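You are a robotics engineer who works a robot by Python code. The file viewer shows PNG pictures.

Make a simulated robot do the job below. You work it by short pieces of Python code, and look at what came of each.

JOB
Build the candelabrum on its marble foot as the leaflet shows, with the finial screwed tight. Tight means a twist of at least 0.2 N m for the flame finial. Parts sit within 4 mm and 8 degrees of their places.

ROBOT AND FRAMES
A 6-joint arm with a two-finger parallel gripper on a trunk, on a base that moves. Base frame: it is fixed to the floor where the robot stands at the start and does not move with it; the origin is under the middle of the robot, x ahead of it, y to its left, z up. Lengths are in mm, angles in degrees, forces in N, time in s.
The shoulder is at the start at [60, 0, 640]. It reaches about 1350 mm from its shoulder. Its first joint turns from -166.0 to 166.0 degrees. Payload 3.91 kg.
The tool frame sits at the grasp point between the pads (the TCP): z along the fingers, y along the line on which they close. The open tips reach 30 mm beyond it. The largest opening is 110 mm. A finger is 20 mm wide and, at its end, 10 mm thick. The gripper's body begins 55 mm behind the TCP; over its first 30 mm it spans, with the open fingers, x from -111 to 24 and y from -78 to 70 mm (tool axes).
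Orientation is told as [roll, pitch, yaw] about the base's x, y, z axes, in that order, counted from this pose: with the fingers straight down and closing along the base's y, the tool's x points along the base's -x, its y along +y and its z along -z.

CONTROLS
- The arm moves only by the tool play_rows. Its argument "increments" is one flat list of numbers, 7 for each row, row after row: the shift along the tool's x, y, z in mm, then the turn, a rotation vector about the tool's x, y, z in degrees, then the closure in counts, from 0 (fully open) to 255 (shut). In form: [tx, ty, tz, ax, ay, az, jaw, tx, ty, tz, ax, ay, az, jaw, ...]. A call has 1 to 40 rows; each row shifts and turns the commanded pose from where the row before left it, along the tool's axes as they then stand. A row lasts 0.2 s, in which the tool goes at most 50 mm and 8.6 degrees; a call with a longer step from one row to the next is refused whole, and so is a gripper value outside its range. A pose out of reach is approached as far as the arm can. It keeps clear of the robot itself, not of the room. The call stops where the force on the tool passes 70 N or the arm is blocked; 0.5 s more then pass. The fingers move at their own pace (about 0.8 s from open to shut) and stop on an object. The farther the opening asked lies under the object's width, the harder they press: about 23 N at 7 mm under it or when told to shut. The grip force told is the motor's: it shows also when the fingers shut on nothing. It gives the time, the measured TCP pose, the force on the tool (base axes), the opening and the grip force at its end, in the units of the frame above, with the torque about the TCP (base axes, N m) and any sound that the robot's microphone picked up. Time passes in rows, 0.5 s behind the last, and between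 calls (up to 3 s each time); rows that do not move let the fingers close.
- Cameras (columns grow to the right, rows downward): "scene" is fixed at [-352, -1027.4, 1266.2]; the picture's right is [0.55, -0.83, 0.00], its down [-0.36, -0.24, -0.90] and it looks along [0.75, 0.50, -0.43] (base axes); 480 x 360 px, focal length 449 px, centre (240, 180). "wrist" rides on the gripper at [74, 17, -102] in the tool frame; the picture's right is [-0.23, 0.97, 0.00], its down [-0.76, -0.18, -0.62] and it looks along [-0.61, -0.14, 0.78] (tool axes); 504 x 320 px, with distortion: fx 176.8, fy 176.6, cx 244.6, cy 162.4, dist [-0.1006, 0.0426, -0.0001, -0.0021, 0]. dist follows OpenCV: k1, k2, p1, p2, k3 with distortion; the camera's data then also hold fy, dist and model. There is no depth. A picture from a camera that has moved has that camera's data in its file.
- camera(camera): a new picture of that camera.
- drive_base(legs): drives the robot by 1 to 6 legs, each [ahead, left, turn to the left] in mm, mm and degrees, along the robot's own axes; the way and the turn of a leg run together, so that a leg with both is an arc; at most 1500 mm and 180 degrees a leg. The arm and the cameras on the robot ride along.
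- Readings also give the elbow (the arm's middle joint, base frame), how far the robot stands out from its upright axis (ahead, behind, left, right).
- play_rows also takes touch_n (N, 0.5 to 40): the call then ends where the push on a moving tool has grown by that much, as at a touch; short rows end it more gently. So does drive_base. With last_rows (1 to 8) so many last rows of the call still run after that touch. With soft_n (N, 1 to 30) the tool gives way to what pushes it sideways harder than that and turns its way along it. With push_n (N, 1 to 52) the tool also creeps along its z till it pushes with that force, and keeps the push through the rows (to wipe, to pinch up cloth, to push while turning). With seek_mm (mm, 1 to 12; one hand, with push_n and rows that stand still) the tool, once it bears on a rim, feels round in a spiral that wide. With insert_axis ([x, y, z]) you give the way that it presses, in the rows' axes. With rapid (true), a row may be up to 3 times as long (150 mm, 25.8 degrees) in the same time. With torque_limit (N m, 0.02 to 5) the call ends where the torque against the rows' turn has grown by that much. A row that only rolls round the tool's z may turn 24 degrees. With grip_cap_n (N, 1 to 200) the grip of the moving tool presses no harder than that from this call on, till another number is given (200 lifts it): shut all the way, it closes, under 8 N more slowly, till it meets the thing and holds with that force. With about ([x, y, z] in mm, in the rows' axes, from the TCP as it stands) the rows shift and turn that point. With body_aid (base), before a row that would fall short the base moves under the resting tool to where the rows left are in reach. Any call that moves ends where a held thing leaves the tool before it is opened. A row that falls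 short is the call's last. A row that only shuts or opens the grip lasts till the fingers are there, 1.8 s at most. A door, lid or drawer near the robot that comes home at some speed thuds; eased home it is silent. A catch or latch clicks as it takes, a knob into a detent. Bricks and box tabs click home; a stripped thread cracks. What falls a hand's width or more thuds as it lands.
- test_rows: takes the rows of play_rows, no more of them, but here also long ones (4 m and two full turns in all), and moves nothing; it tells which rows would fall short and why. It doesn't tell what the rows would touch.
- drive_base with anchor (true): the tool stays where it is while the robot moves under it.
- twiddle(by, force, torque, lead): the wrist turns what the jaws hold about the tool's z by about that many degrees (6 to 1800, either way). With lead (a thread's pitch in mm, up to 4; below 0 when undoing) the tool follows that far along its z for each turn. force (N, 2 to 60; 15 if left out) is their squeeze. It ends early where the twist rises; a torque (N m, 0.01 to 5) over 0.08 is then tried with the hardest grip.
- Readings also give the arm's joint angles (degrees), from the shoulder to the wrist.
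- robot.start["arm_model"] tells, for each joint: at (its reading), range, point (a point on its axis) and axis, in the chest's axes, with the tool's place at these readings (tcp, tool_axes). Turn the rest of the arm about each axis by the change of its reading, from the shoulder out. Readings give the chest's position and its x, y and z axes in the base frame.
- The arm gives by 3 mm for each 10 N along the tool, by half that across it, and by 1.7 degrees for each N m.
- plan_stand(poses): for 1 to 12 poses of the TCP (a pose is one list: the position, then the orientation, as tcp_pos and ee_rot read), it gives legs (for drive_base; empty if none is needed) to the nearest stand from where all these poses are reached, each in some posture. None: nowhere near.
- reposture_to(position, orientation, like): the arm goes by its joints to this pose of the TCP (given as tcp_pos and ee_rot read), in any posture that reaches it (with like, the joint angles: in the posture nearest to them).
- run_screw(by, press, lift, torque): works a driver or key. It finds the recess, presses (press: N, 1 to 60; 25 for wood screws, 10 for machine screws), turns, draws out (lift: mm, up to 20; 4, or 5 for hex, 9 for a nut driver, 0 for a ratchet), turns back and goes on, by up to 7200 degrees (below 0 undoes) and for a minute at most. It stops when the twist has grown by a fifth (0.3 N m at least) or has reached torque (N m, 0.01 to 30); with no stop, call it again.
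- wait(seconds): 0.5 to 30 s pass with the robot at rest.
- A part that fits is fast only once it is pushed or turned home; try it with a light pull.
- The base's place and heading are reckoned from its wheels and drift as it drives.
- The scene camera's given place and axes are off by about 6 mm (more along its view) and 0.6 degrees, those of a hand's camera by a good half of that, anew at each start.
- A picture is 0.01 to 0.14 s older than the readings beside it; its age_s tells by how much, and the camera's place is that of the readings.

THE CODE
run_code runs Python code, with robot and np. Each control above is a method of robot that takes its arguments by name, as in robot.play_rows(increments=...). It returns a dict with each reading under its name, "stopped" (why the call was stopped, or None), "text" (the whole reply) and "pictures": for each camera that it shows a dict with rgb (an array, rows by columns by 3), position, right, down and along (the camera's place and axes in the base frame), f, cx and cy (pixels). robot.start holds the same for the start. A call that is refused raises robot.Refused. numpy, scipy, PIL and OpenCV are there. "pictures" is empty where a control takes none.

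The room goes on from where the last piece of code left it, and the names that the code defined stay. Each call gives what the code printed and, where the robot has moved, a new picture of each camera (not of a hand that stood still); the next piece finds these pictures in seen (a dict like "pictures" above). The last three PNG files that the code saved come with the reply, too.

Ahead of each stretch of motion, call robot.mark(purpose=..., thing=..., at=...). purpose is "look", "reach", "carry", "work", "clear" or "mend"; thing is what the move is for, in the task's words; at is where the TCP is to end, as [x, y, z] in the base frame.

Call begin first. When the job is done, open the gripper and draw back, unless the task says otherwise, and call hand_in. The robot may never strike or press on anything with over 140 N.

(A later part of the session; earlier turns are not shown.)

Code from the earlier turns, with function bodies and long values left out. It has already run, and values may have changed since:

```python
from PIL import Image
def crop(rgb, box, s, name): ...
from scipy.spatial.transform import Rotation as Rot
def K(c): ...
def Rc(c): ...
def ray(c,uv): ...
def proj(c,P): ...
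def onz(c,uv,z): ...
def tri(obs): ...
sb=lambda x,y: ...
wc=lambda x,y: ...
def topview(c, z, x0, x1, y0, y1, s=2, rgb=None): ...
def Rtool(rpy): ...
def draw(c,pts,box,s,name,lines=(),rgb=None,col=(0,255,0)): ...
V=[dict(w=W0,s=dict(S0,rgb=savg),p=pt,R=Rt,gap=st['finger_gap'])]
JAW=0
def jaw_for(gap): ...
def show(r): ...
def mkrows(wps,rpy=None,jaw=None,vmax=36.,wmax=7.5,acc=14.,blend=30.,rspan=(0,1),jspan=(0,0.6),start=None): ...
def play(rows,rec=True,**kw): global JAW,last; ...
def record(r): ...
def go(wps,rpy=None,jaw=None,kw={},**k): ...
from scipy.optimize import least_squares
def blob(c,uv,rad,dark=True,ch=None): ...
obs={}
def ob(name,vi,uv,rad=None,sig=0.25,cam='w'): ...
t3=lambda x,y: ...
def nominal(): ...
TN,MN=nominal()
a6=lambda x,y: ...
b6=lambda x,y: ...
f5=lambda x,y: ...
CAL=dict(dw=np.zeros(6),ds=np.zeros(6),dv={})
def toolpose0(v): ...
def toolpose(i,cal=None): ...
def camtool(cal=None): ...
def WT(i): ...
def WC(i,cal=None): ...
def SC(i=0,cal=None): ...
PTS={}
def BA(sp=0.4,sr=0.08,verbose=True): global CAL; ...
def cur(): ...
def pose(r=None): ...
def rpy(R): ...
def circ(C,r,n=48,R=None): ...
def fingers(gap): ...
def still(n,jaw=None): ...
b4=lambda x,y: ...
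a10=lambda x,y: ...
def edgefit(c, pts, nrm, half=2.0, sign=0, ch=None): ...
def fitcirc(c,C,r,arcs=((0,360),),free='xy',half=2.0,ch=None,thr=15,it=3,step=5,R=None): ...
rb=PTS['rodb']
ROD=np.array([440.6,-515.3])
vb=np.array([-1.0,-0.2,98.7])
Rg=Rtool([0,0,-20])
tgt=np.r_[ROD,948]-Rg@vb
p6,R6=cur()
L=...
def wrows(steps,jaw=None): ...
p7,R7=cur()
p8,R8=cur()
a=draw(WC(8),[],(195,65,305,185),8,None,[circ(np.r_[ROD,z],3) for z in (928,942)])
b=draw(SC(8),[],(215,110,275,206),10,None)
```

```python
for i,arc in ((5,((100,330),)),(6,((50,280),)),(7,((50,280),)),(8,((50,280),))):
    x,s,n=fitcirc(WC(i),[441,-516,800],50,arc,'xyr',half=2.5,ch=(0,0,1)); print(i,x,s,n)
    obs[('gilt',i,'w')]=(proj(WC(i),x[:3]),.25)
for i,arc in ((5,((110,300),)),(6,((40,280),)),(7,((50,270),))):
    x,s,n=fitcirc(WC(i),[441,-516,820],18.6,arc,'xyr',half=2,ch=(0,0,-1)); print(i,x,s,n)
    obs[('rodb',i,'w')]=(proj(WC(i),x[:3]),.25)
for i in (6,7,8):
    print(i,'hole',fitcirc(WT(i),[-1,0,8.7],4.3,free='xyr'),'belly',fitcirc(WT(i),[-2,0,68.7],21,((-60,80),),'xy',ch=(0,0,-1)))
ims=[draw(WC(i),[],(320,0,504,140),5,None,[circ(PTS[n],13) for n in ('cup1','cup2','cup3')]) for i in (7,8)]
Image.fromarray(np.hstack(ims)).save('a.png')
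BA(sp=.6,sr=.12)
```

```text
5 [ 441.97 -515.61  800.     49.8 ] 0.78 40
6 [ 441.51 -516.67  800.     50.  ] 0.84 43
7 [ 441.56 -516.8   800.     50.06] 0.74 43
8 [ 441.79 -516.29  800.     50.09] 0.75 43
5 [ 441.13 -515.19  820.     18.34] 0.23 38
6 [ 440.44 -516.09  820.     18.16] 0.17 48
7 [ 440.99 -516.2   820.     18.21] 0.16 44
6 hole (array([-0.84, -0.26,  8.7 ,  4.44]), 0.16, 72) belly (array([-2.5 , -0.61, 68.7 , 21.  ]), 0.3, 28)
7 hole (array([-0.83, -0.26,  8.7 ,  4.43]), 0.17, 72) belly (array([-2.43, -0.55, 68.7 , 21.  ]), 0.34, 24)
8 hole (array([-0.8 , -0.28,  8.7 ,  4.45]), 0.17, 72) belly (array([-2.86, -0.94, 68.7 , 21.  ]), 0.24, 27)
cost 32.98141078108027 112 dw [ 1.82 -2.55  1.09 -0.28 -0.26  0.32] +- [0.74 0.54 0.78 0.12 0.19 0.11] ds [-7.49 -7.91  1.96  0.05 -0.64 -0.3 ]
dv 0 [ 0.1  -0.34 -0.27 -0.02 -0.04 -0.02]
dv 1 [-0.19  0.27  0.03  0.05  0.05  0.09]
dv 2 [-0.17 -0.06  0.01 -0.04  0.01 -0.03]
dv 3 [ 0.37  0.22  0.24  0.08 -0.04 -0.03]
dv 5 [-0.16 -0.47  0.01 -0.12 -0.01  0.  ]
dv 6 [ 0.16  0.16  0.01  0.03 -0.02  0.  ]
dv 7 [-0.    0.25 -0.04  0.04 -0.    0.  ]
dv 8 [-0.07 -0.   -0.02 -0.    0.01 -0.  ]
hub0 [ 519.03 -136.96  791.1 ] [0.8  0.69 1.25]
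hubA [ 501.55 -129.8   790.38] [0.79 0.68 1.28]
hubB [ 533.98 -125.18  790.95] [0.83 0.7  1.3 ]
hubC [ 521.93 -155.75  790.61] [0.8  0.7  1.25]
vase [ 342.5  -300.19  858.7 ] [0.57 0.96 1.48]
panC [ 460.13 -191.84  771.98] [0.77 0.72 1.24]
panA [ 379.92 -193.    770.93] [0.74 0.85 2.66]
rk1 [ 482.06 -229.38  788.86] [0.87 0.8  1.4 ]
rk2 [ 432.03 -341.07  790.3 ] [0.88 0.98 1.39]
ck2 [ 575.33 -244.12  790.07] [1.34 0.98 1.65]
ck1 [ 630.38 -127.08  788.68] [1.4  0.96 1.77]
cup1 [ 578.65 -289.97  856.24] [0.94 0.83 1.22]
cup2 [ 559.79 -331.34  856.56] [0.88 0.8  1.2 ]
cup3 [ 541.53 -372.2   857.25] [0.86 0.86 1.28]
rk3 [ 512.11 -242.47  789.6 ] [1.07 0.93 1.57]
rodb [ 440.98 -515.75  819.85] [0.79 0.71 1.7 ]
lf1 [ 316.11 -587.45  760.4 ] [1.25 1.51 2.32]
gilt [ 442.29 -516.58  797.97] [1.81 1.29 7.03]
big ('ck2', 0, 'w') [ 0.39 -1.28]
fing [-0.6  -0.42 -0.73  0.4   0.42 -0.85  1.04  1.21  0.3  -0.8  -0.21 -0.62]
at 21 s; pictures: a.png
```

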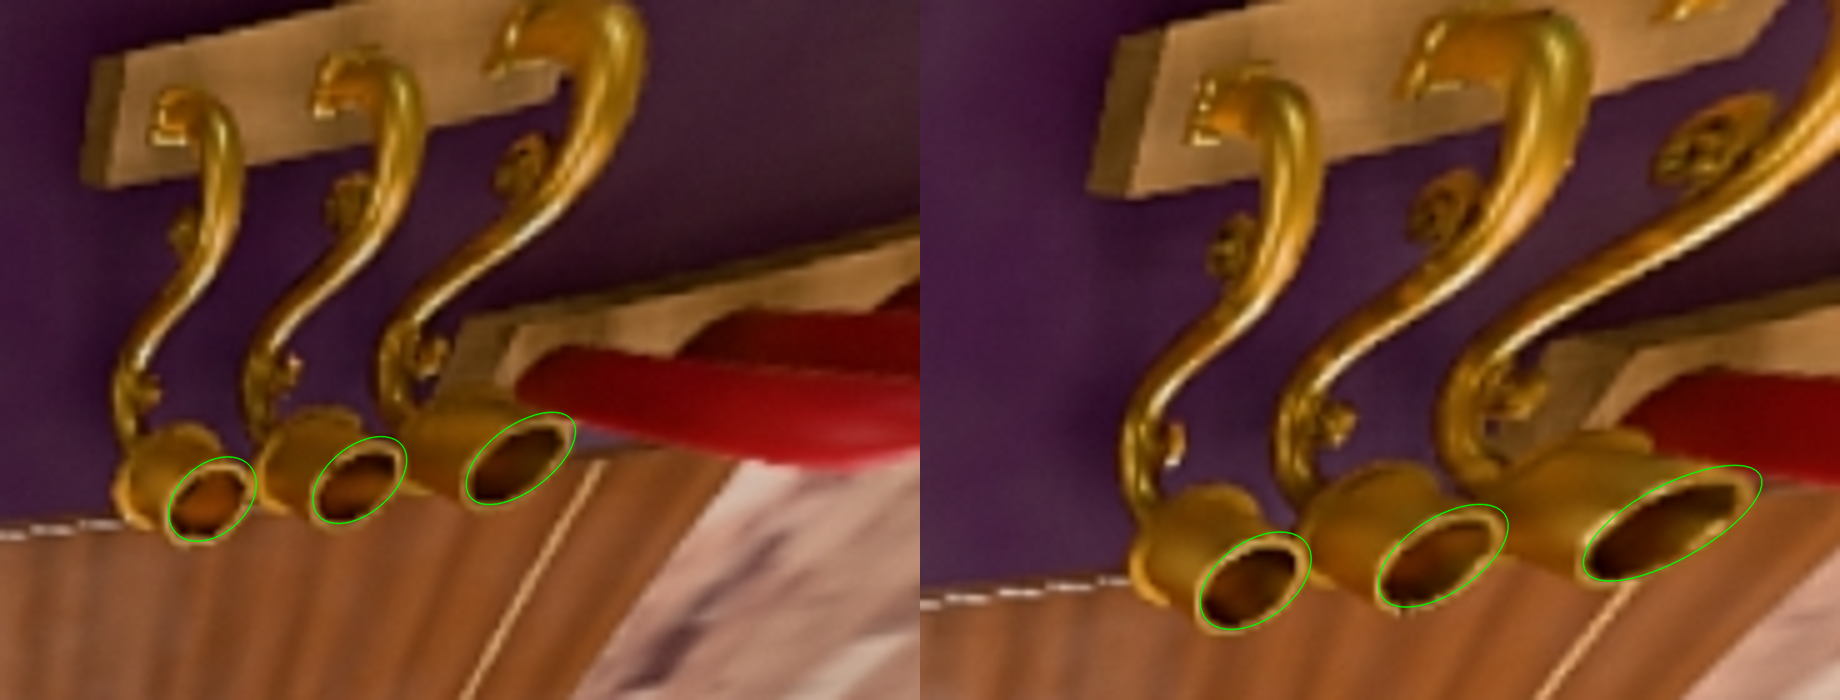

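```python
r=play(wrows([[0,-.8,-.3]]+[[0,0,-1.5]]*5+[[0,0,-4]]*6+[[0,0,-1.5]]*9),touch_n=6)
p9,R9=cur();print(p9,rpy(R9),p9+R9@vb)
a=draw(WC(-1),[],(195,65,305,185),8,None,[circ(np.r_[ROD,z],3) for z in (928,942)]); b=draw(SC(-1),[],(215,110,275,206),10,None)
Image.fromarray(np.hstack([a,b])).save('a.png')
i=-1;print(i,'hole',fitcirc(WT(i),[-1,0,8.7],4.3,free='xyr'),'belly',fitcirc(WT(i),[-2,0,68.7],21,((-60,80),),'xy',ch=(0,0,-1)))
```

```text
t 23.2 p [440.6, -515.3, 941.3] rot [-0.2, -0.3, -19.8] F [0.8, 1.2, -1.6] M [-0.02, 0.01, 0.03] gap 27.4 17.8 stop stopped in row 11: the force on the tool changed by as much as was asked; the commanded pose now lies on the row's line, as far along as the tool got J [53.6, 4.5, 0.0, 98.6, 0.1, 76.3, -33.9]
   > joints allow a turn about the tool's z of: [200.0, -130.0]
   > stopped in row 11: the force on the tool changed by as much as was asked; the commanded pose now lies on the row's line, as far along as the tool got
view 9
[ 439.77 -516.36  940.07] [ -0.19  -0.37 -19.84] [ 441.13 -517.42  841.38]
-1 hole (array([-1.35, -0.38,  8.7 ,  4.95]), 0.56, 69) belly (array([-2.48, -0.48, 68.7 , 21.  ]), 0.2, 27)
at 23 s; pictures: scene, wrist, a.png
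```

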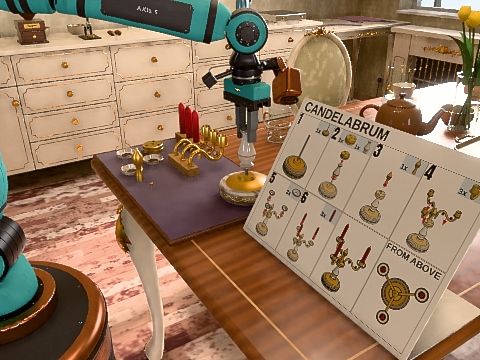

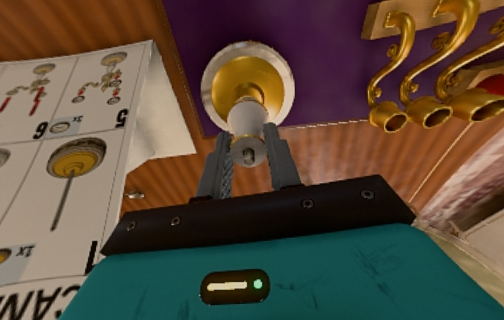

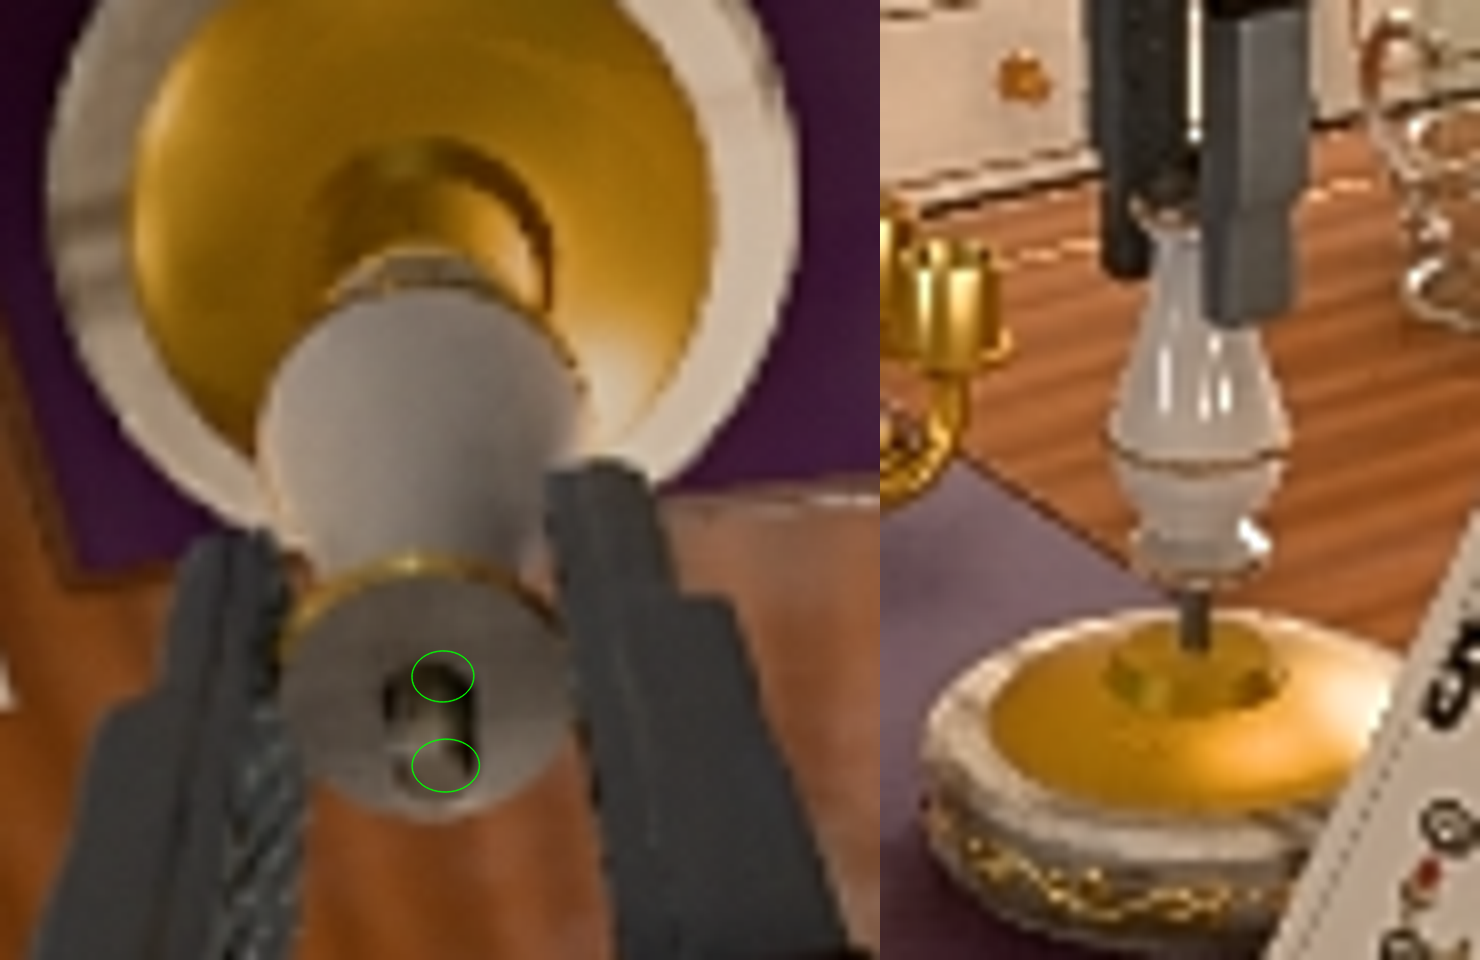

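```python
r=play(wrows([[.1,.2,-2.5]]*2+[[0,0,-2.5]]*5+[[0,0,-1.2]]*9),touch_n=8)
p9,R9=cur();print(p9,rpy(R9),p9+R9@vb)
a=draw(WC(-1),[],(195,75,305,195),8,None,[circ(np.r_[ROD,z],3) for z in (928,942)]); b=draw(SC(-1),[],(215,110,275,206),10,None)
Image.fromarray(np.hstack([a,b])).save('a.png')
```

```text
t 27.1 p [440.9, -514.8, 918.6] rot [-0.2, -0.3, -19.8] F [0.5, -0.4, -0.6] M [0.04, 0.04, 0.01] gap 27.4 18.0 stop stopped in row 16: the force on the tool changed by as much as was asked; the commanded pose now lies on the row's line, as far along as the tool got J [53.6, 4.9, 0.0, 100.6, 0.0, 74.0, -33.8]
   > joints allow a turn about the tool's z of: [200.0, -130.0]
   > stopped in row 16: the force on the tool changed by as much as was asked; the commanded pose now lies on the row's line, as far along as the tool got
view 10
[ 440.47 -516.25  917.94] [ -0.27  -0.25 -19.77] [ 441.6  -517.35  819.25]
at 27 s; pictures: scene, wrist, a.png
```

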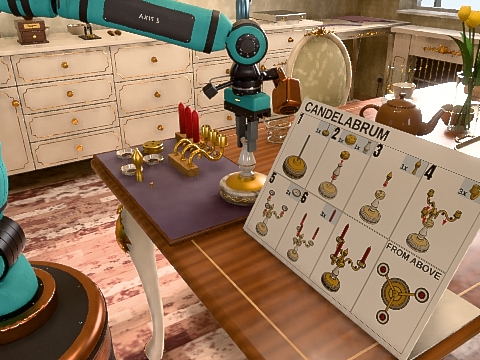

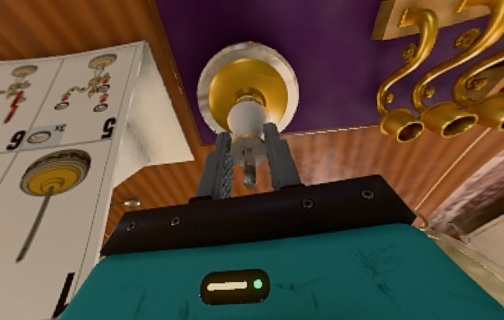

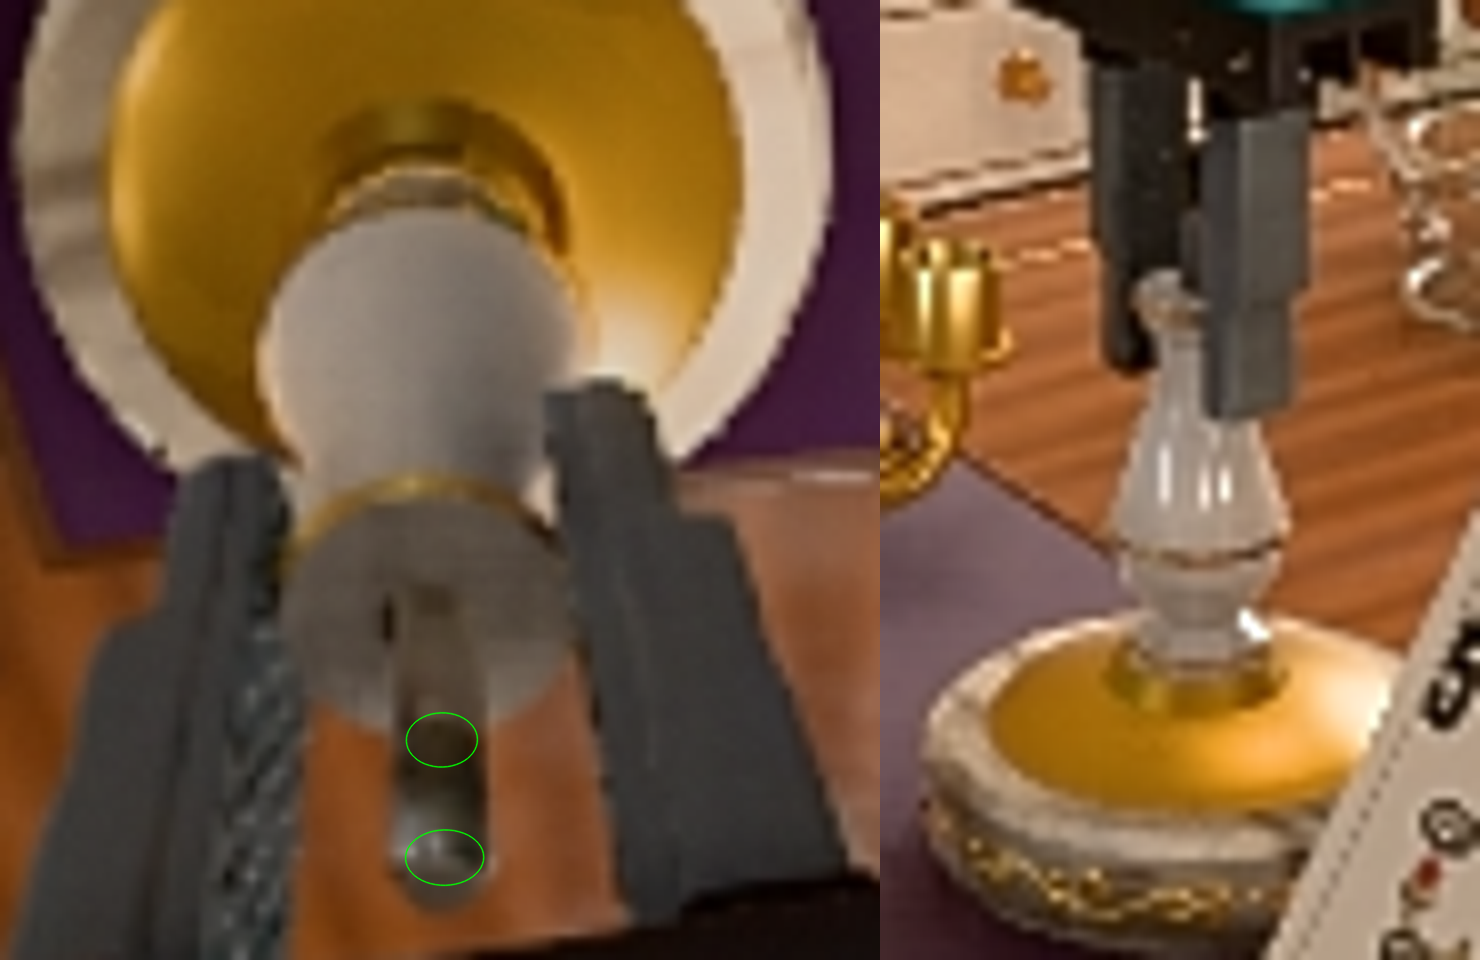

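```python
ROD=np.array([441.1,-515.9])
print('panB',onz(WC(1),obs[('panB',1,'w')][0],771.5))
for i in (0,1,2): print(i,'hub',fitcirc(WC(i),PTS['hub0'],30,free='xyr',ch=(-1,-1,-1)),'panC',fitcirc(WC(i),PTS['panC']+[0,0,6],29,free='xyr',ch=(-1,-1,0)))
robot.mark(purpose='clear',thing='porcelain vase (stem)',at=[441,-516,990])
play(still(1,jaw_for(76)),rec=False)
robot.mark(purpose='reach',thing='brass hub',at=[519,-137,805])
r=go([[441,-516,1015],[512,-190,940],[519,-137,885],[519,-137,850]],[0,0,-90],rspan=(0.15,0.85),blend=[30,60,20],start=cur())
print(cur()[0],rpy(cur()[1]))
crop(V[-1]['w']['rgb'],(60,0,504,220),4,'a.png')
crop(V[-1]['s']['rgb'],(100,70,230,200),8,'b.png')
```

```text
panB [449.69 -99.13 771.5 ]
0 hub (array([ 519.63, -136.49,  791.1 ,   28.62]), 0.27, 72) panC (array([ 460.68, -193.12,  777.98,   29.53]), 0.26, 72)
1 hub (array([ 518.75, -136.71,  791.1 ,   28.92]), 0.36, 72) panC (array([ 460.93, -192.67,  777.98,   29.73]), 0.26, 72)
2 hub (array([ 518.82, -137.18,  791.1 ,   28.34]), 0.33, 72) panC (array([ 461.17, -192.55,  777.98,   29.62]), 0.24, 72)
t 27.9 p [440.4, -514.6, 918.8] rot [-0.2, -0.2, -19.8] F [0.0, 0.5, 0.5] M [-0.02, -0.04, -0.01] gap 76.1 0.1 stop None J [53.6, 4.9, 0.0, 100.5, 0.0, 74.2, -33.8]
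   > mean force: [0.1, -0.08, -0.39]
   > joints allow a turn about the tool's z of: [200.0, -130.0]
18 rows
t 32.9 p [520.7, -136.3, 850.0] rot [-0.1, 0.1, -90.2] F [-0.1, 1.2, -0.4] M [0.0, 0.0, -0.01] gap 76.1 0.1 stop None J [16.5, -8.6, 0.0, 122.0, 0.1, 66.5, 73.6]
   > joints allow a turn about the tool's z of: [90.0, -240.0]
view 11
[ 519.83 -136.99  851.83] [ -0.05   0.09 -90.08]
at 33 s; pictures: scene, wrist, a.png, b.png
```

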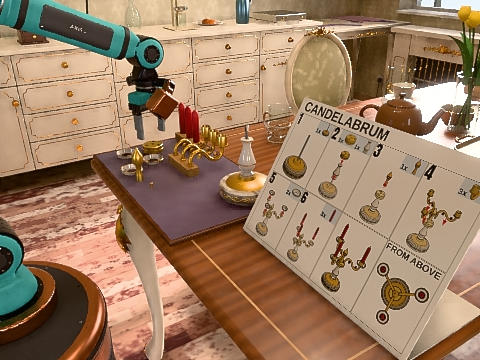

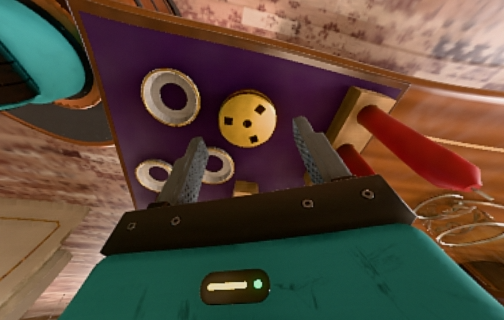

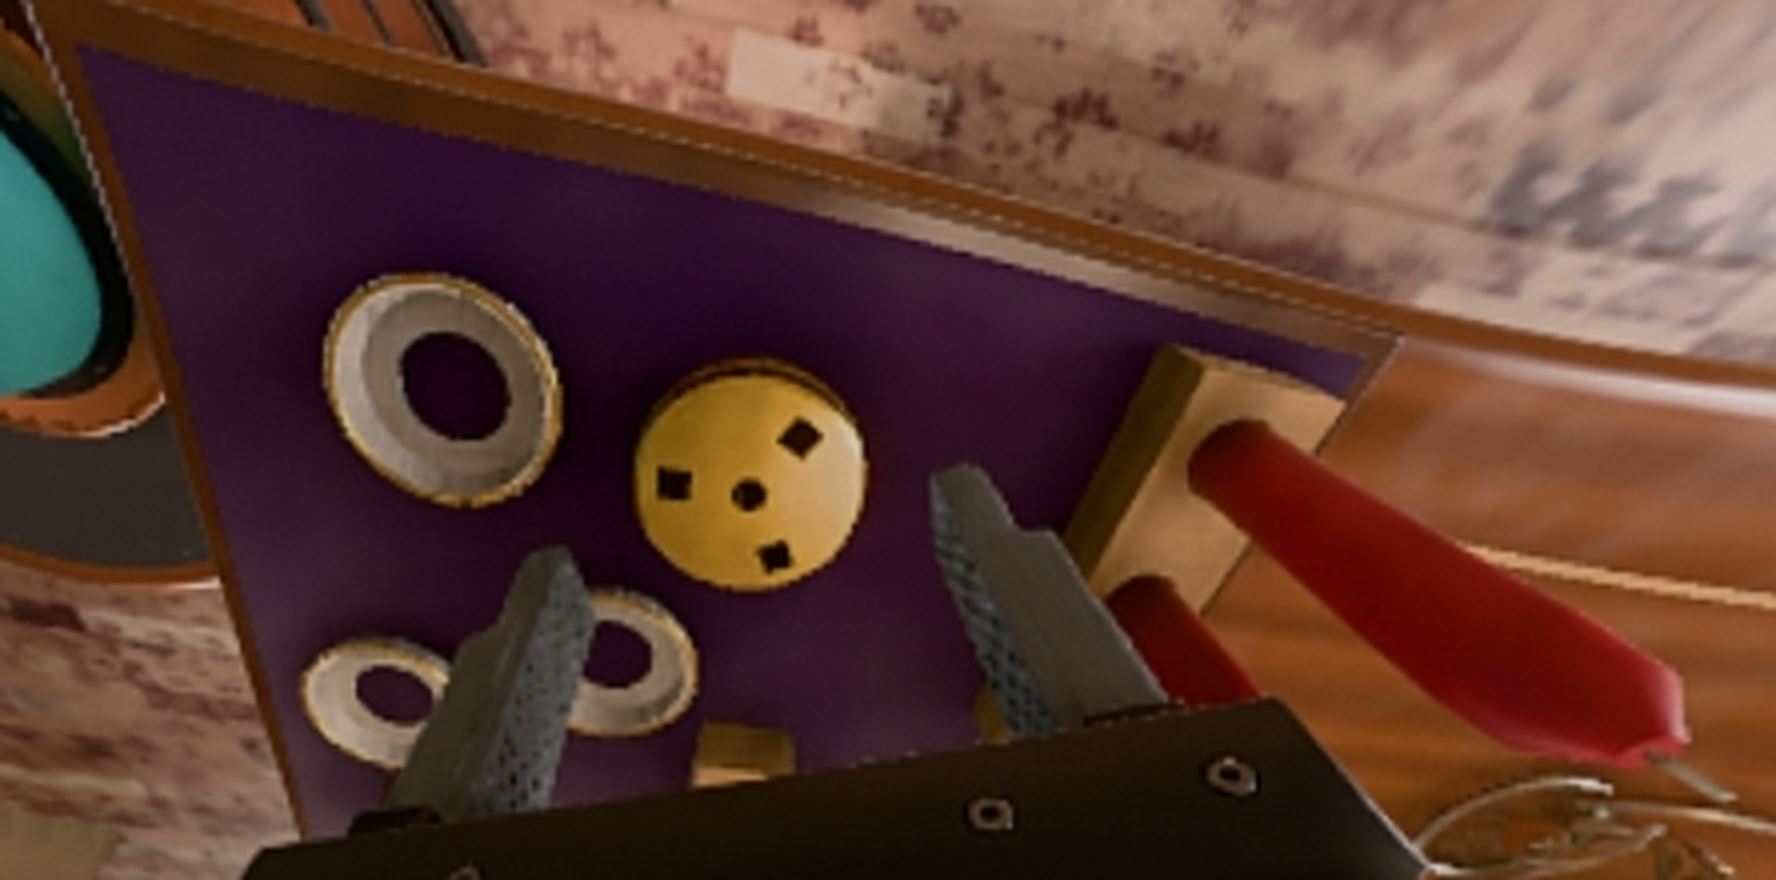

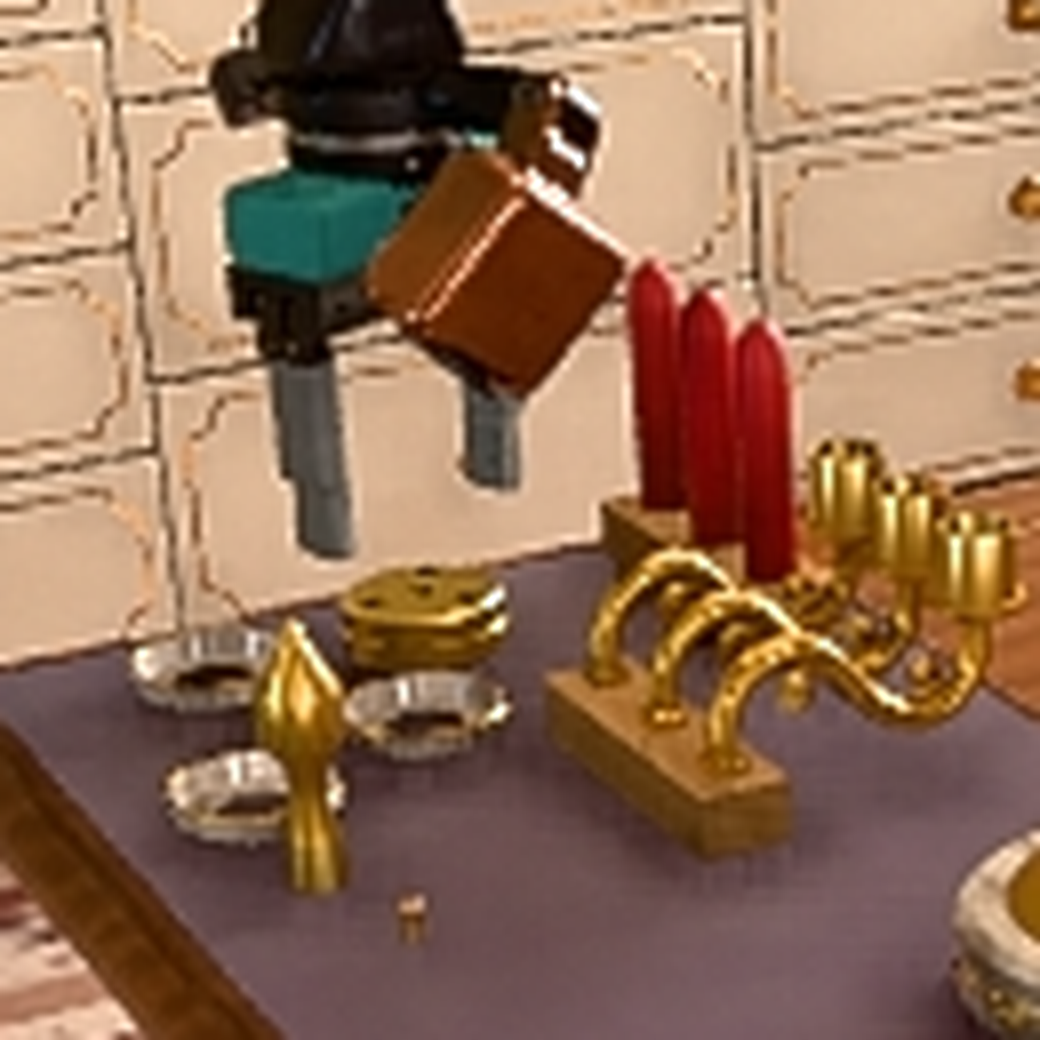

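```python
a4=lambda x,y:(60+x/4,y/4)
ob('hub0',11,a4(749,494),7);ob('hubA',11,a4(674,484),8);ob('hubB',11,a4(801,437),8);ob('hubC',11,a4(774,555),7)
ob('panB',11,a4(455,385),19);ob('ck1',11,a4(1204,362),sig=.7)
BA(sp=.6,sr=.12)
h=PTS['hub0']
for n in 'ABC':
    d=onz(WC(11),obs[('hub'+n,11,'w')][0],h[2])-onz(WC(11),obs[('hub0',11,'w')][0],h[2]); print(n,np.hypot(*d[:2]),np.degrees(np.arctan2(d[1],d[0])))
print(fitcirc(WC(11),h,29,((150,390),),'xyr',ch=(-1,-1,0)))
L=[circ(h,29),circ(h-[0,0,12],29),circ(h-[0,0,23],18),circ(h,4.4)]
a=draw(WC(11),[],(205,80,290,160),10,None,L); b=draw(SC(11),[],(135,132,171,164),25,None,L[:1])
Image.fromarray(np.hstack([a,b])).save('a.png')
Image.fromarray(topview(WC(11),h[2],h[0]-40,h[0]+40,h[1]-40,h[1]+40,10)).save('b.png')
```

```text
hub0 11 [247.25 123.5 ] [247.26 123.82] 50.3
hubA 11 [228.5 121. ] [228.35 121.1 ] 59.8
hubB 11 [260.25 109.25] [260.   109.43] 63.1
hubC 11 [253.5  138.75] [253.74 139.27] 46.4
panB 11 [173.75  96.25] [173.86  96.62] 570.8
cost 36.11710561830436 123 dw [ 2.04 -2.64  0.88 -0.27 -0.26  0.28] +- [0.71 0.54 0.77 0.12 0.17 0.11] ds [-6.95 -6.77  2.77  0.06 -0.68 -0.28]
dv 0 [ 0.07 -0.59 -0.21 -0.06 -0.03  0.  ]
dv 1 [-0.14  0.04  0.06  0.01  0.04  0.09]
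dv 2 [-0.12 -0.26  0.08 -0.07  0.01 -0.04]
dv 3 [ 0.4   0.06  0.36  0.07 -0.06 -0.04]
dv 5 [-0.18 -0.42  0.09 -0.1   0.    0.02]
dv 6 [ 0.14  0.19  0.    0.03 -0.02  0.  ]
dv 7 [-0.03  0.29 -0.05  0.04 -0.    0.  ]
dv 8 [-0.1   0.04 -0.03  0.    0.01 -0.  ]
dv 11 [ 0.01  0.7  -0.34  0.03 -0.02 -0.01]
hub0 [ 518.68 -137.23  791.86] [0.57 0.57 1.07]
hubA [ 501.13 -130.23  791.44] [0.56 0.57 1.08]
hubB [ 533.68 -125.41  791.57] [0.58 0.58 1.11]
hubC [ 521.52 -156.12  791.62] [0.56 0.58 1.07]
vase [ 342.29 -299.99  859.42] [0.55 0.89 1.38]
panC [ 459.81 -192.02  772.81] [0.59 0.61 1.08]
panA [ 379.75 -193.08  771.82] [0.64 0.78 2.56]
panB [449.53 -99.4  771.68] [0.68 0.61 1.41]
rk1 [ 481.69 -229.52  789.63] [0.74 0.7  1.29]
rk2 [ 431.64 -341.09  791.09] [0.78 0.9  1.29]
ck2 [ 574.83 -244.32  790.82] [1.23 0.87 1.58]
ck1 [ 629.56 -127.38  789.25] [1.   0.75 1.51]
cup1 [ 578.15 -290.13  856.86] [0.84 0.75 1.16]
cup2 [ 559.28 -331.45  857.19] [0.78 0.71 1.14]
cup3 [ 541.02 -372.3   857.95] [0.76 0.79 1.2 ]
rk3 [ 511.68 -242.61  790.39] [0.95 0.84 1.48]
rodb [ 440.53 -515.63  820.59] [0.72 0.64 1.64]
lf1 [ 315.76 -587.08  761.27] [1.21 1.44 2.24]
gilt [ 442.01 -516.57  798.03] [1.79 1.27 7.04]
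big ('ck2', 0, 'w') [ 0.4 -1.3]
fing [-0.5  -0.31 -0.61  0.46  0.83 -0.7   1.42  1.31  0.31 -0.69 -0.14 -0.53]
A 18.926199632281392 158.29222019566086
B 19.236933246275257 38.65141788469572
C 19.13967233317293 -81.46996678792996
(array([ 519.05, -136.33,  791.86,   28.74]), 0.41, 48)
at 33 s; pictures: a.png, b.png
```

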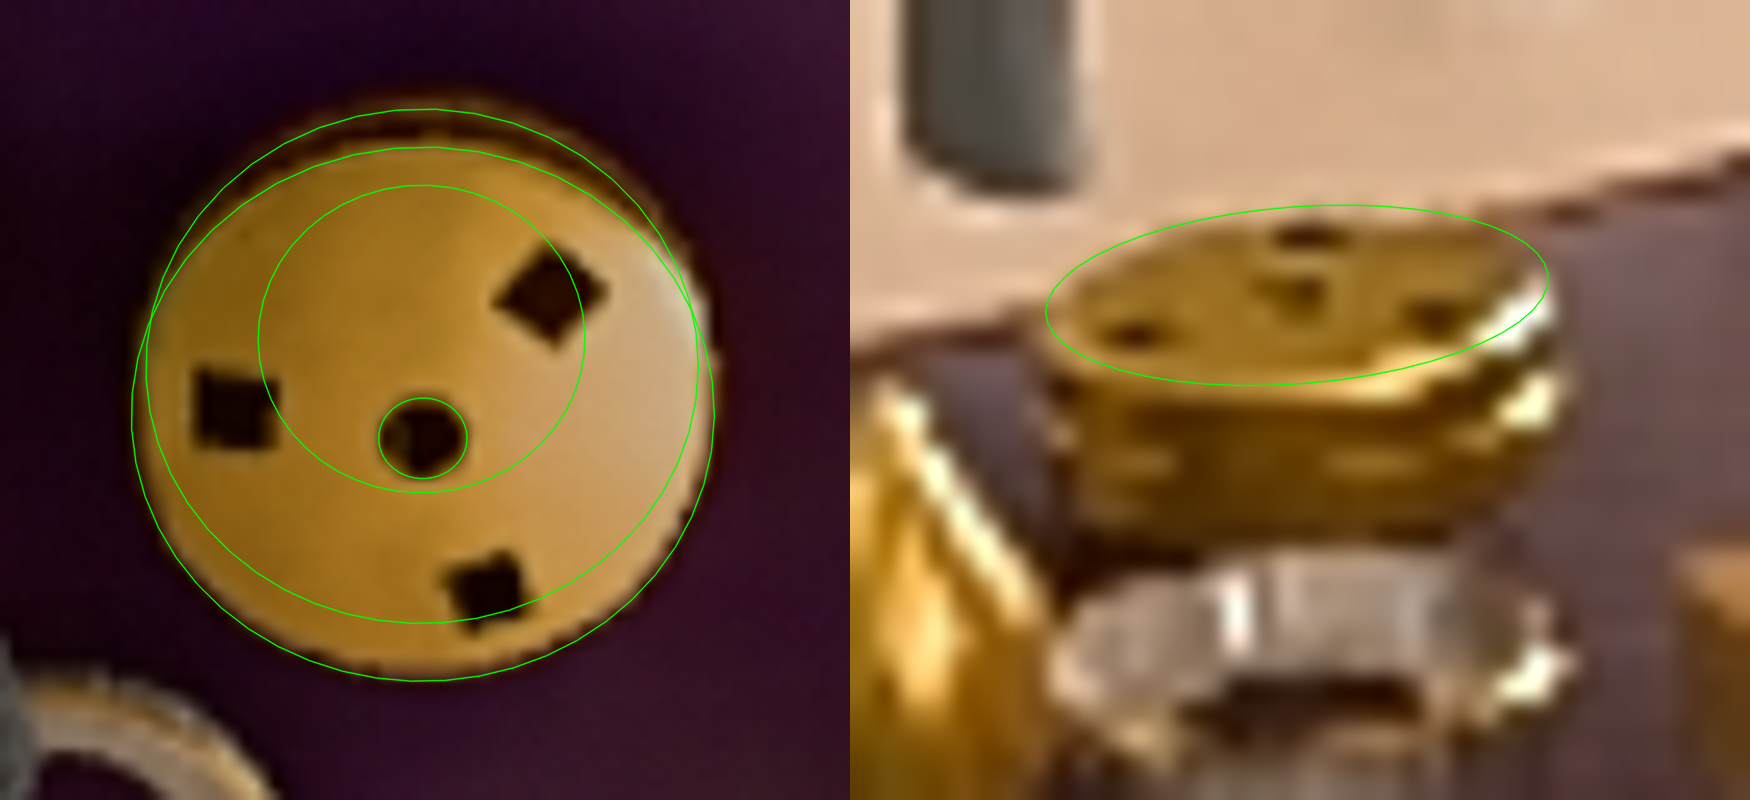

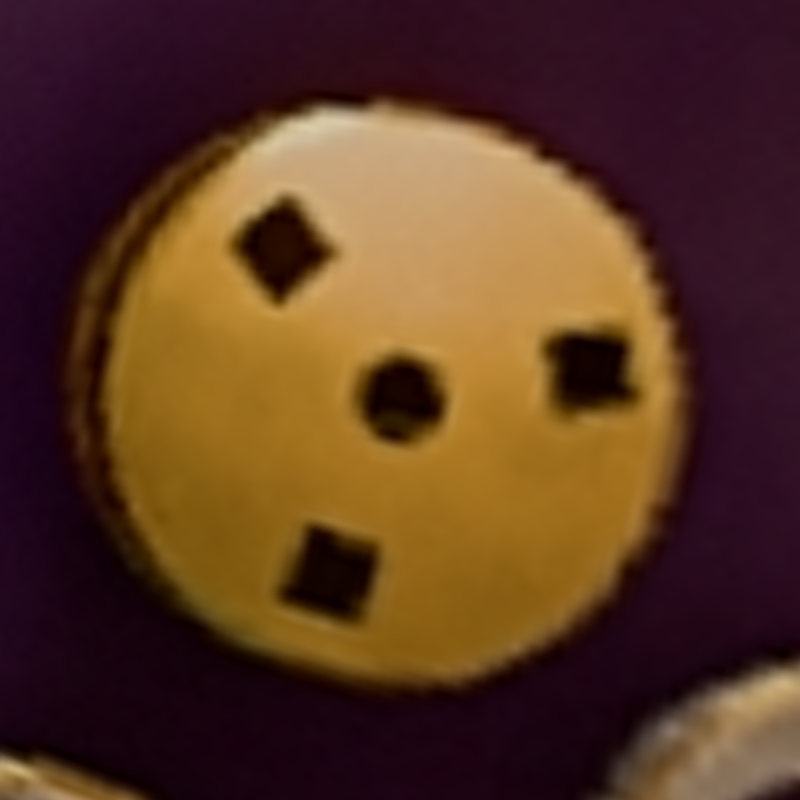

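```python
rows=mkrows([[518.7,-137.2,804]],[0,0,-90],jaw=jaw_for(71),vmax=16,acc=8)+still(1,jaw_for(71))+still(1,255)
r=play(rows,grip_cap_n=25)
p_,R_=cur();print(p_,rpy(R_),R_.T@(PTS['hub0']-p_))
L=[circ(h,29),circ(h,4.4)]
a=draw(WC(-1),[],(195,85,305,185),8,None,L); b=draw(SC(-1),[],(130,125,180,175),16,None,L[:1])
Image.fromarray(np.hstack([a,b])).save('a.png')
```

```text
t 35.1 p [519.0, -136.6, 804.9] rot [-0.1, 0.2, -90.2] F [1.5, -1.1, 0.5] M [-0.05, -0.15, -0.02] gap 57.2 23.4 stop None J [16.7, -6.8, 0.0, 125.7, 0.2, 61.1, 73.2]
   > mean force: [-0.19, 0.14, 0.13]
   > joints allow a turn about the tool's z of: [100.0, -240.0]
view 12
[ 519.07 -139.33  804.23] [ -0.07   0.17 -90.11] [ 2.05 -0.38 12.38]
at 35 s; pictures: scene, wrist, a.png
```

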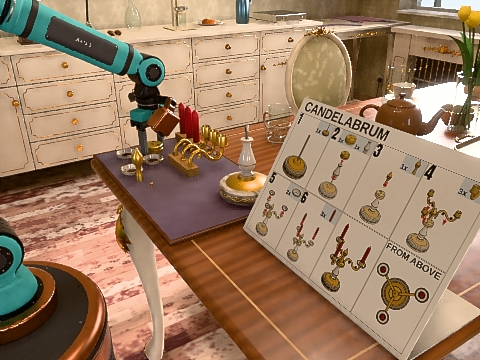

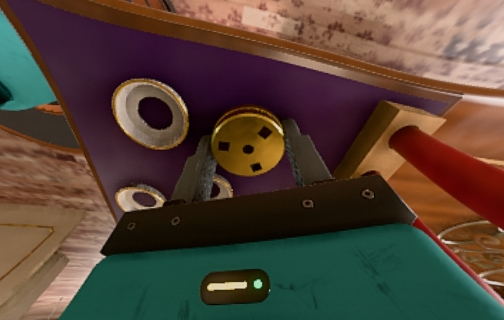

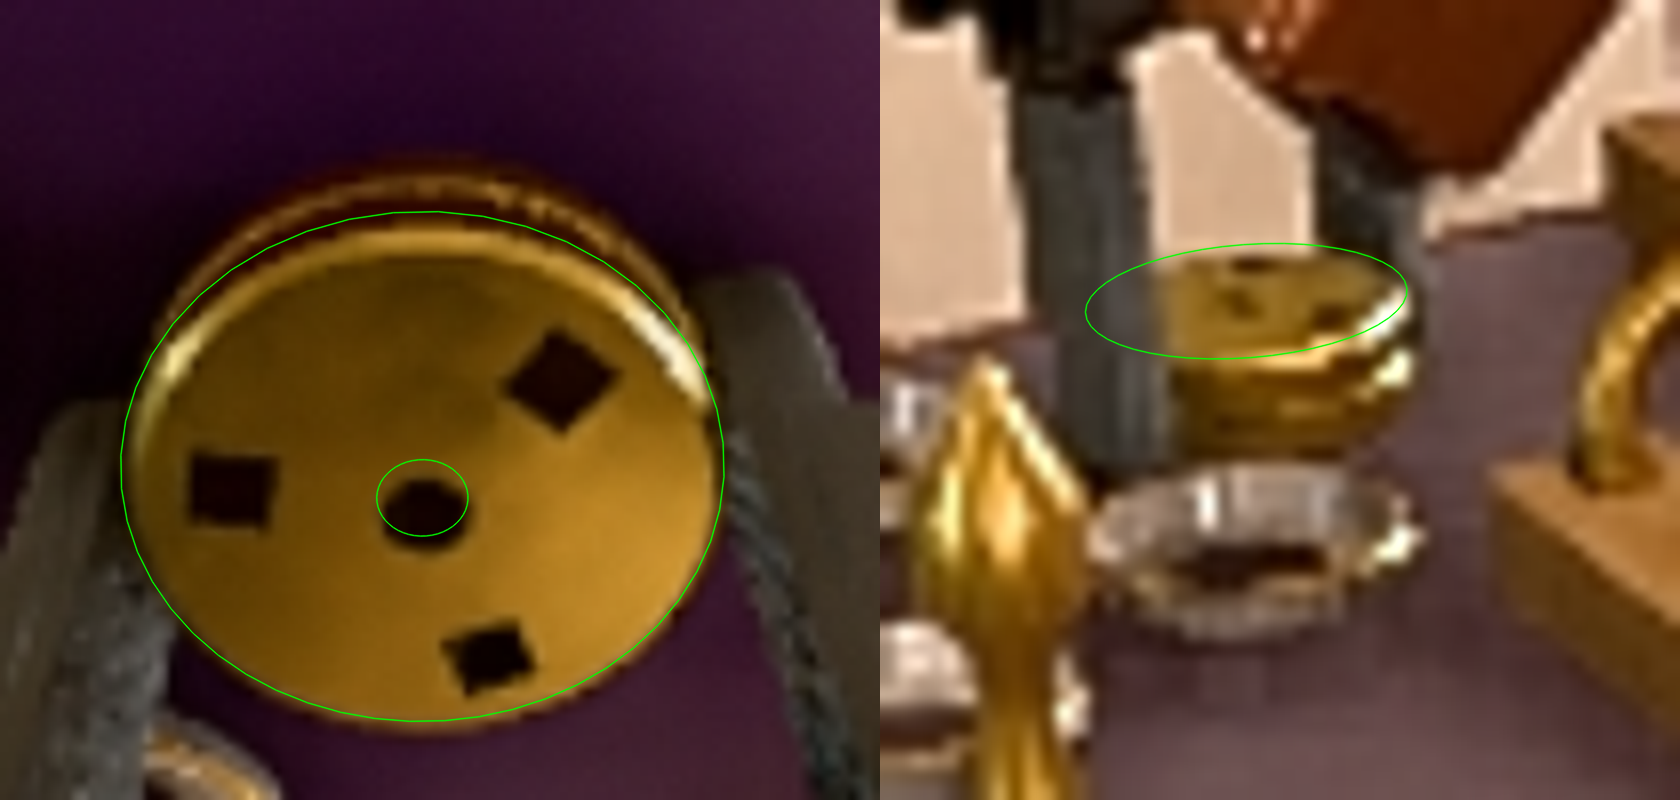

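```python
D=np.array([v['R'].T@(v['w']['position']-v['p']) for v in V]);print(D.mean(0),D.std(0))
old=TN.copy(); TN,MN=nominal(); CAL['dw'][:3]+=old-TN
def toolpose0(v):
    c=v['w']; R=Rot.from_matrix([Rc(c).T@MN,v['R']]).mean().as_matrix(); return (c['position']-R@TN+v['p'])/2,R
for v in V: v.pop('tp',None)
ob('panB',12,(154,113),25)
BA(sp=.5,sr=.1,verbose=False); print({k:v for k,v in CAL['dv'].items()}); print(PTS['rodb'],PTS['hub0'],PTS['vase'])
def hubfit(c,guess,rad):
    uv=np.array([blob(c,q,rad)[0] for q in guess])
    def model(x): 
        a=np.radians(x[3]+np.array([0,120,240])*hubfit.sg)
        return np.vstack([x[:3],x[:3]+19.1*np.c_[np.cos(a),np.sin(a),0*a]])
    s=least_squares(lambda x:(proj(c,model(x))-uv).ravel(),hubfit.x0); return s.x,s.fun
hubfit.sg=1;hubfit.x0=[0,0,12,52]
g8=lambda x,y:(195+x/8,85+y/8)
HG=[g8(425,513),g8(560,380),g8(490,657),g8(232,490)]
x,f=hubfit(WT(12),HG,10);print(x,f)
hb=np.r_[x[:2],x[2]+22.5]
Rg=Rtool([0,0,-30]); tgt=np.r_[ROD,953]-Rg@hb
robot.mark(purpose='carry',thing='brass hub onto the rod',at=[441,-516,944])
r=go([[519,-137.5,920],[470,-400,1012],[tgt[0],tgt[1],1012],tgt],Rg,rspan=(0.15,0.85),blend=[55,60,20])
p_,R_=cur();print(p_,rpy(R_),p_+R_@hb)
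print(hubfit(WT(-1),HG,10))
print(fitcirc(WC(-1),[441,-516,800],50,((90,260),),'xy',half=2.5,ch=(0,0,1)))
L=[circ(np.r_[ROD,800],50),circ(np.r_[ROD,850],21.5),circ(np.r_[ROD,910],15),circ(np.r_[ROD,943],3.5),circ(x[:3],29)@R_.T+p_]
a=draw(WC(-1),[],(195,40,305,185),6.6,None,L); b=draw(SC(-1),[],(222,95,272,155),16,None,L)
Image.fromarray(np.hstack([a[:950],b[:950]])).save('a.png')
```

```text
[  73.58   16.3  -102.33] [0.81 0.79 0.89]
panB 12 [154. 113.] [155.91 113.15] 860.8
cost 34.56505810983485 125 dw [ 2.42 -1.67  0.88 -0.33 -0.17  0.25] +- [0.65 0.51 0.74 0.11 0.14 0.09] ds [-6.14 -4.79  3.34  0.13 -0.65 -0.26]
{0: array([-0.09, -0.38, -0.1 , -0.05,  0.01, -0.02]), 1: array([ 0.18, -0.04, -0.08,  0.01, -0.  ,  0.09]), 2: array([ 0.11, -0.21,  0.22, -0.04, -0.03, -0.02]), 3: array([-0.06,  0.07,  0.02,  0.05, -0.01, -0.05]), 5: array([ 0.01, -0.17,  0.05, -0.07, -0.02,  0.03]), 6: array([ 0.09,  0.4 , -0.03,  0.06, -0.01,  0.  ]), 7: array([-0.16, -0.16, -0.02, -0.02,  0.02, -0.  ]), 8: array([ 0.02, -0.03,  0.01, -0.  , -0.  , -0.  ]), 11: array([-0.07,  0.29, -0.  ,  0.01, -0.01, -0.01]), 12: array([ 0.  ,  0.27, -0.07,  0.  , -0.  , -0.01])}
[ 440.83 -514.86  821.36] [ 519.32 -137.04  791.95] [ 342.91 -299.42  859.96]
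[ 0.1  -0.44 12.21 51.65] [ 0.1   0.07  0.02  0.11  0.05 -0.17 -0.16 -0.02]
17 rows
t 39.0 p [441.8, -517.4, 988.2] rot [-0.1, 0.0, -30.0] F [1.2, 0.6, -2.2] M [0.0, 0.03, 0.0] gap 57.2 22.6 stop None J [53.5, 4.3, 0.0, 93.9, -0.1, 81.7, -23.6]
   > joints allow a turn about the tool's z of: [190.0, -140.0]
view 13
[ 441.64 -516.15  988.19] [ -0.08   0.02 -29.99] [ 441.3  -516.53  953.48]
(array([ 1.14, -0.55, 11.65, 49.42]), array([-0.1 , -0.63,  0.51,  1.2 ,  0.64, -1.01, -1.03,  0.27]))
(array([ 441.05, -516.53,  800.  ,   50.  ]), 0.92, 33)
at 39 s; pictures: scene, wrist, a.png
```

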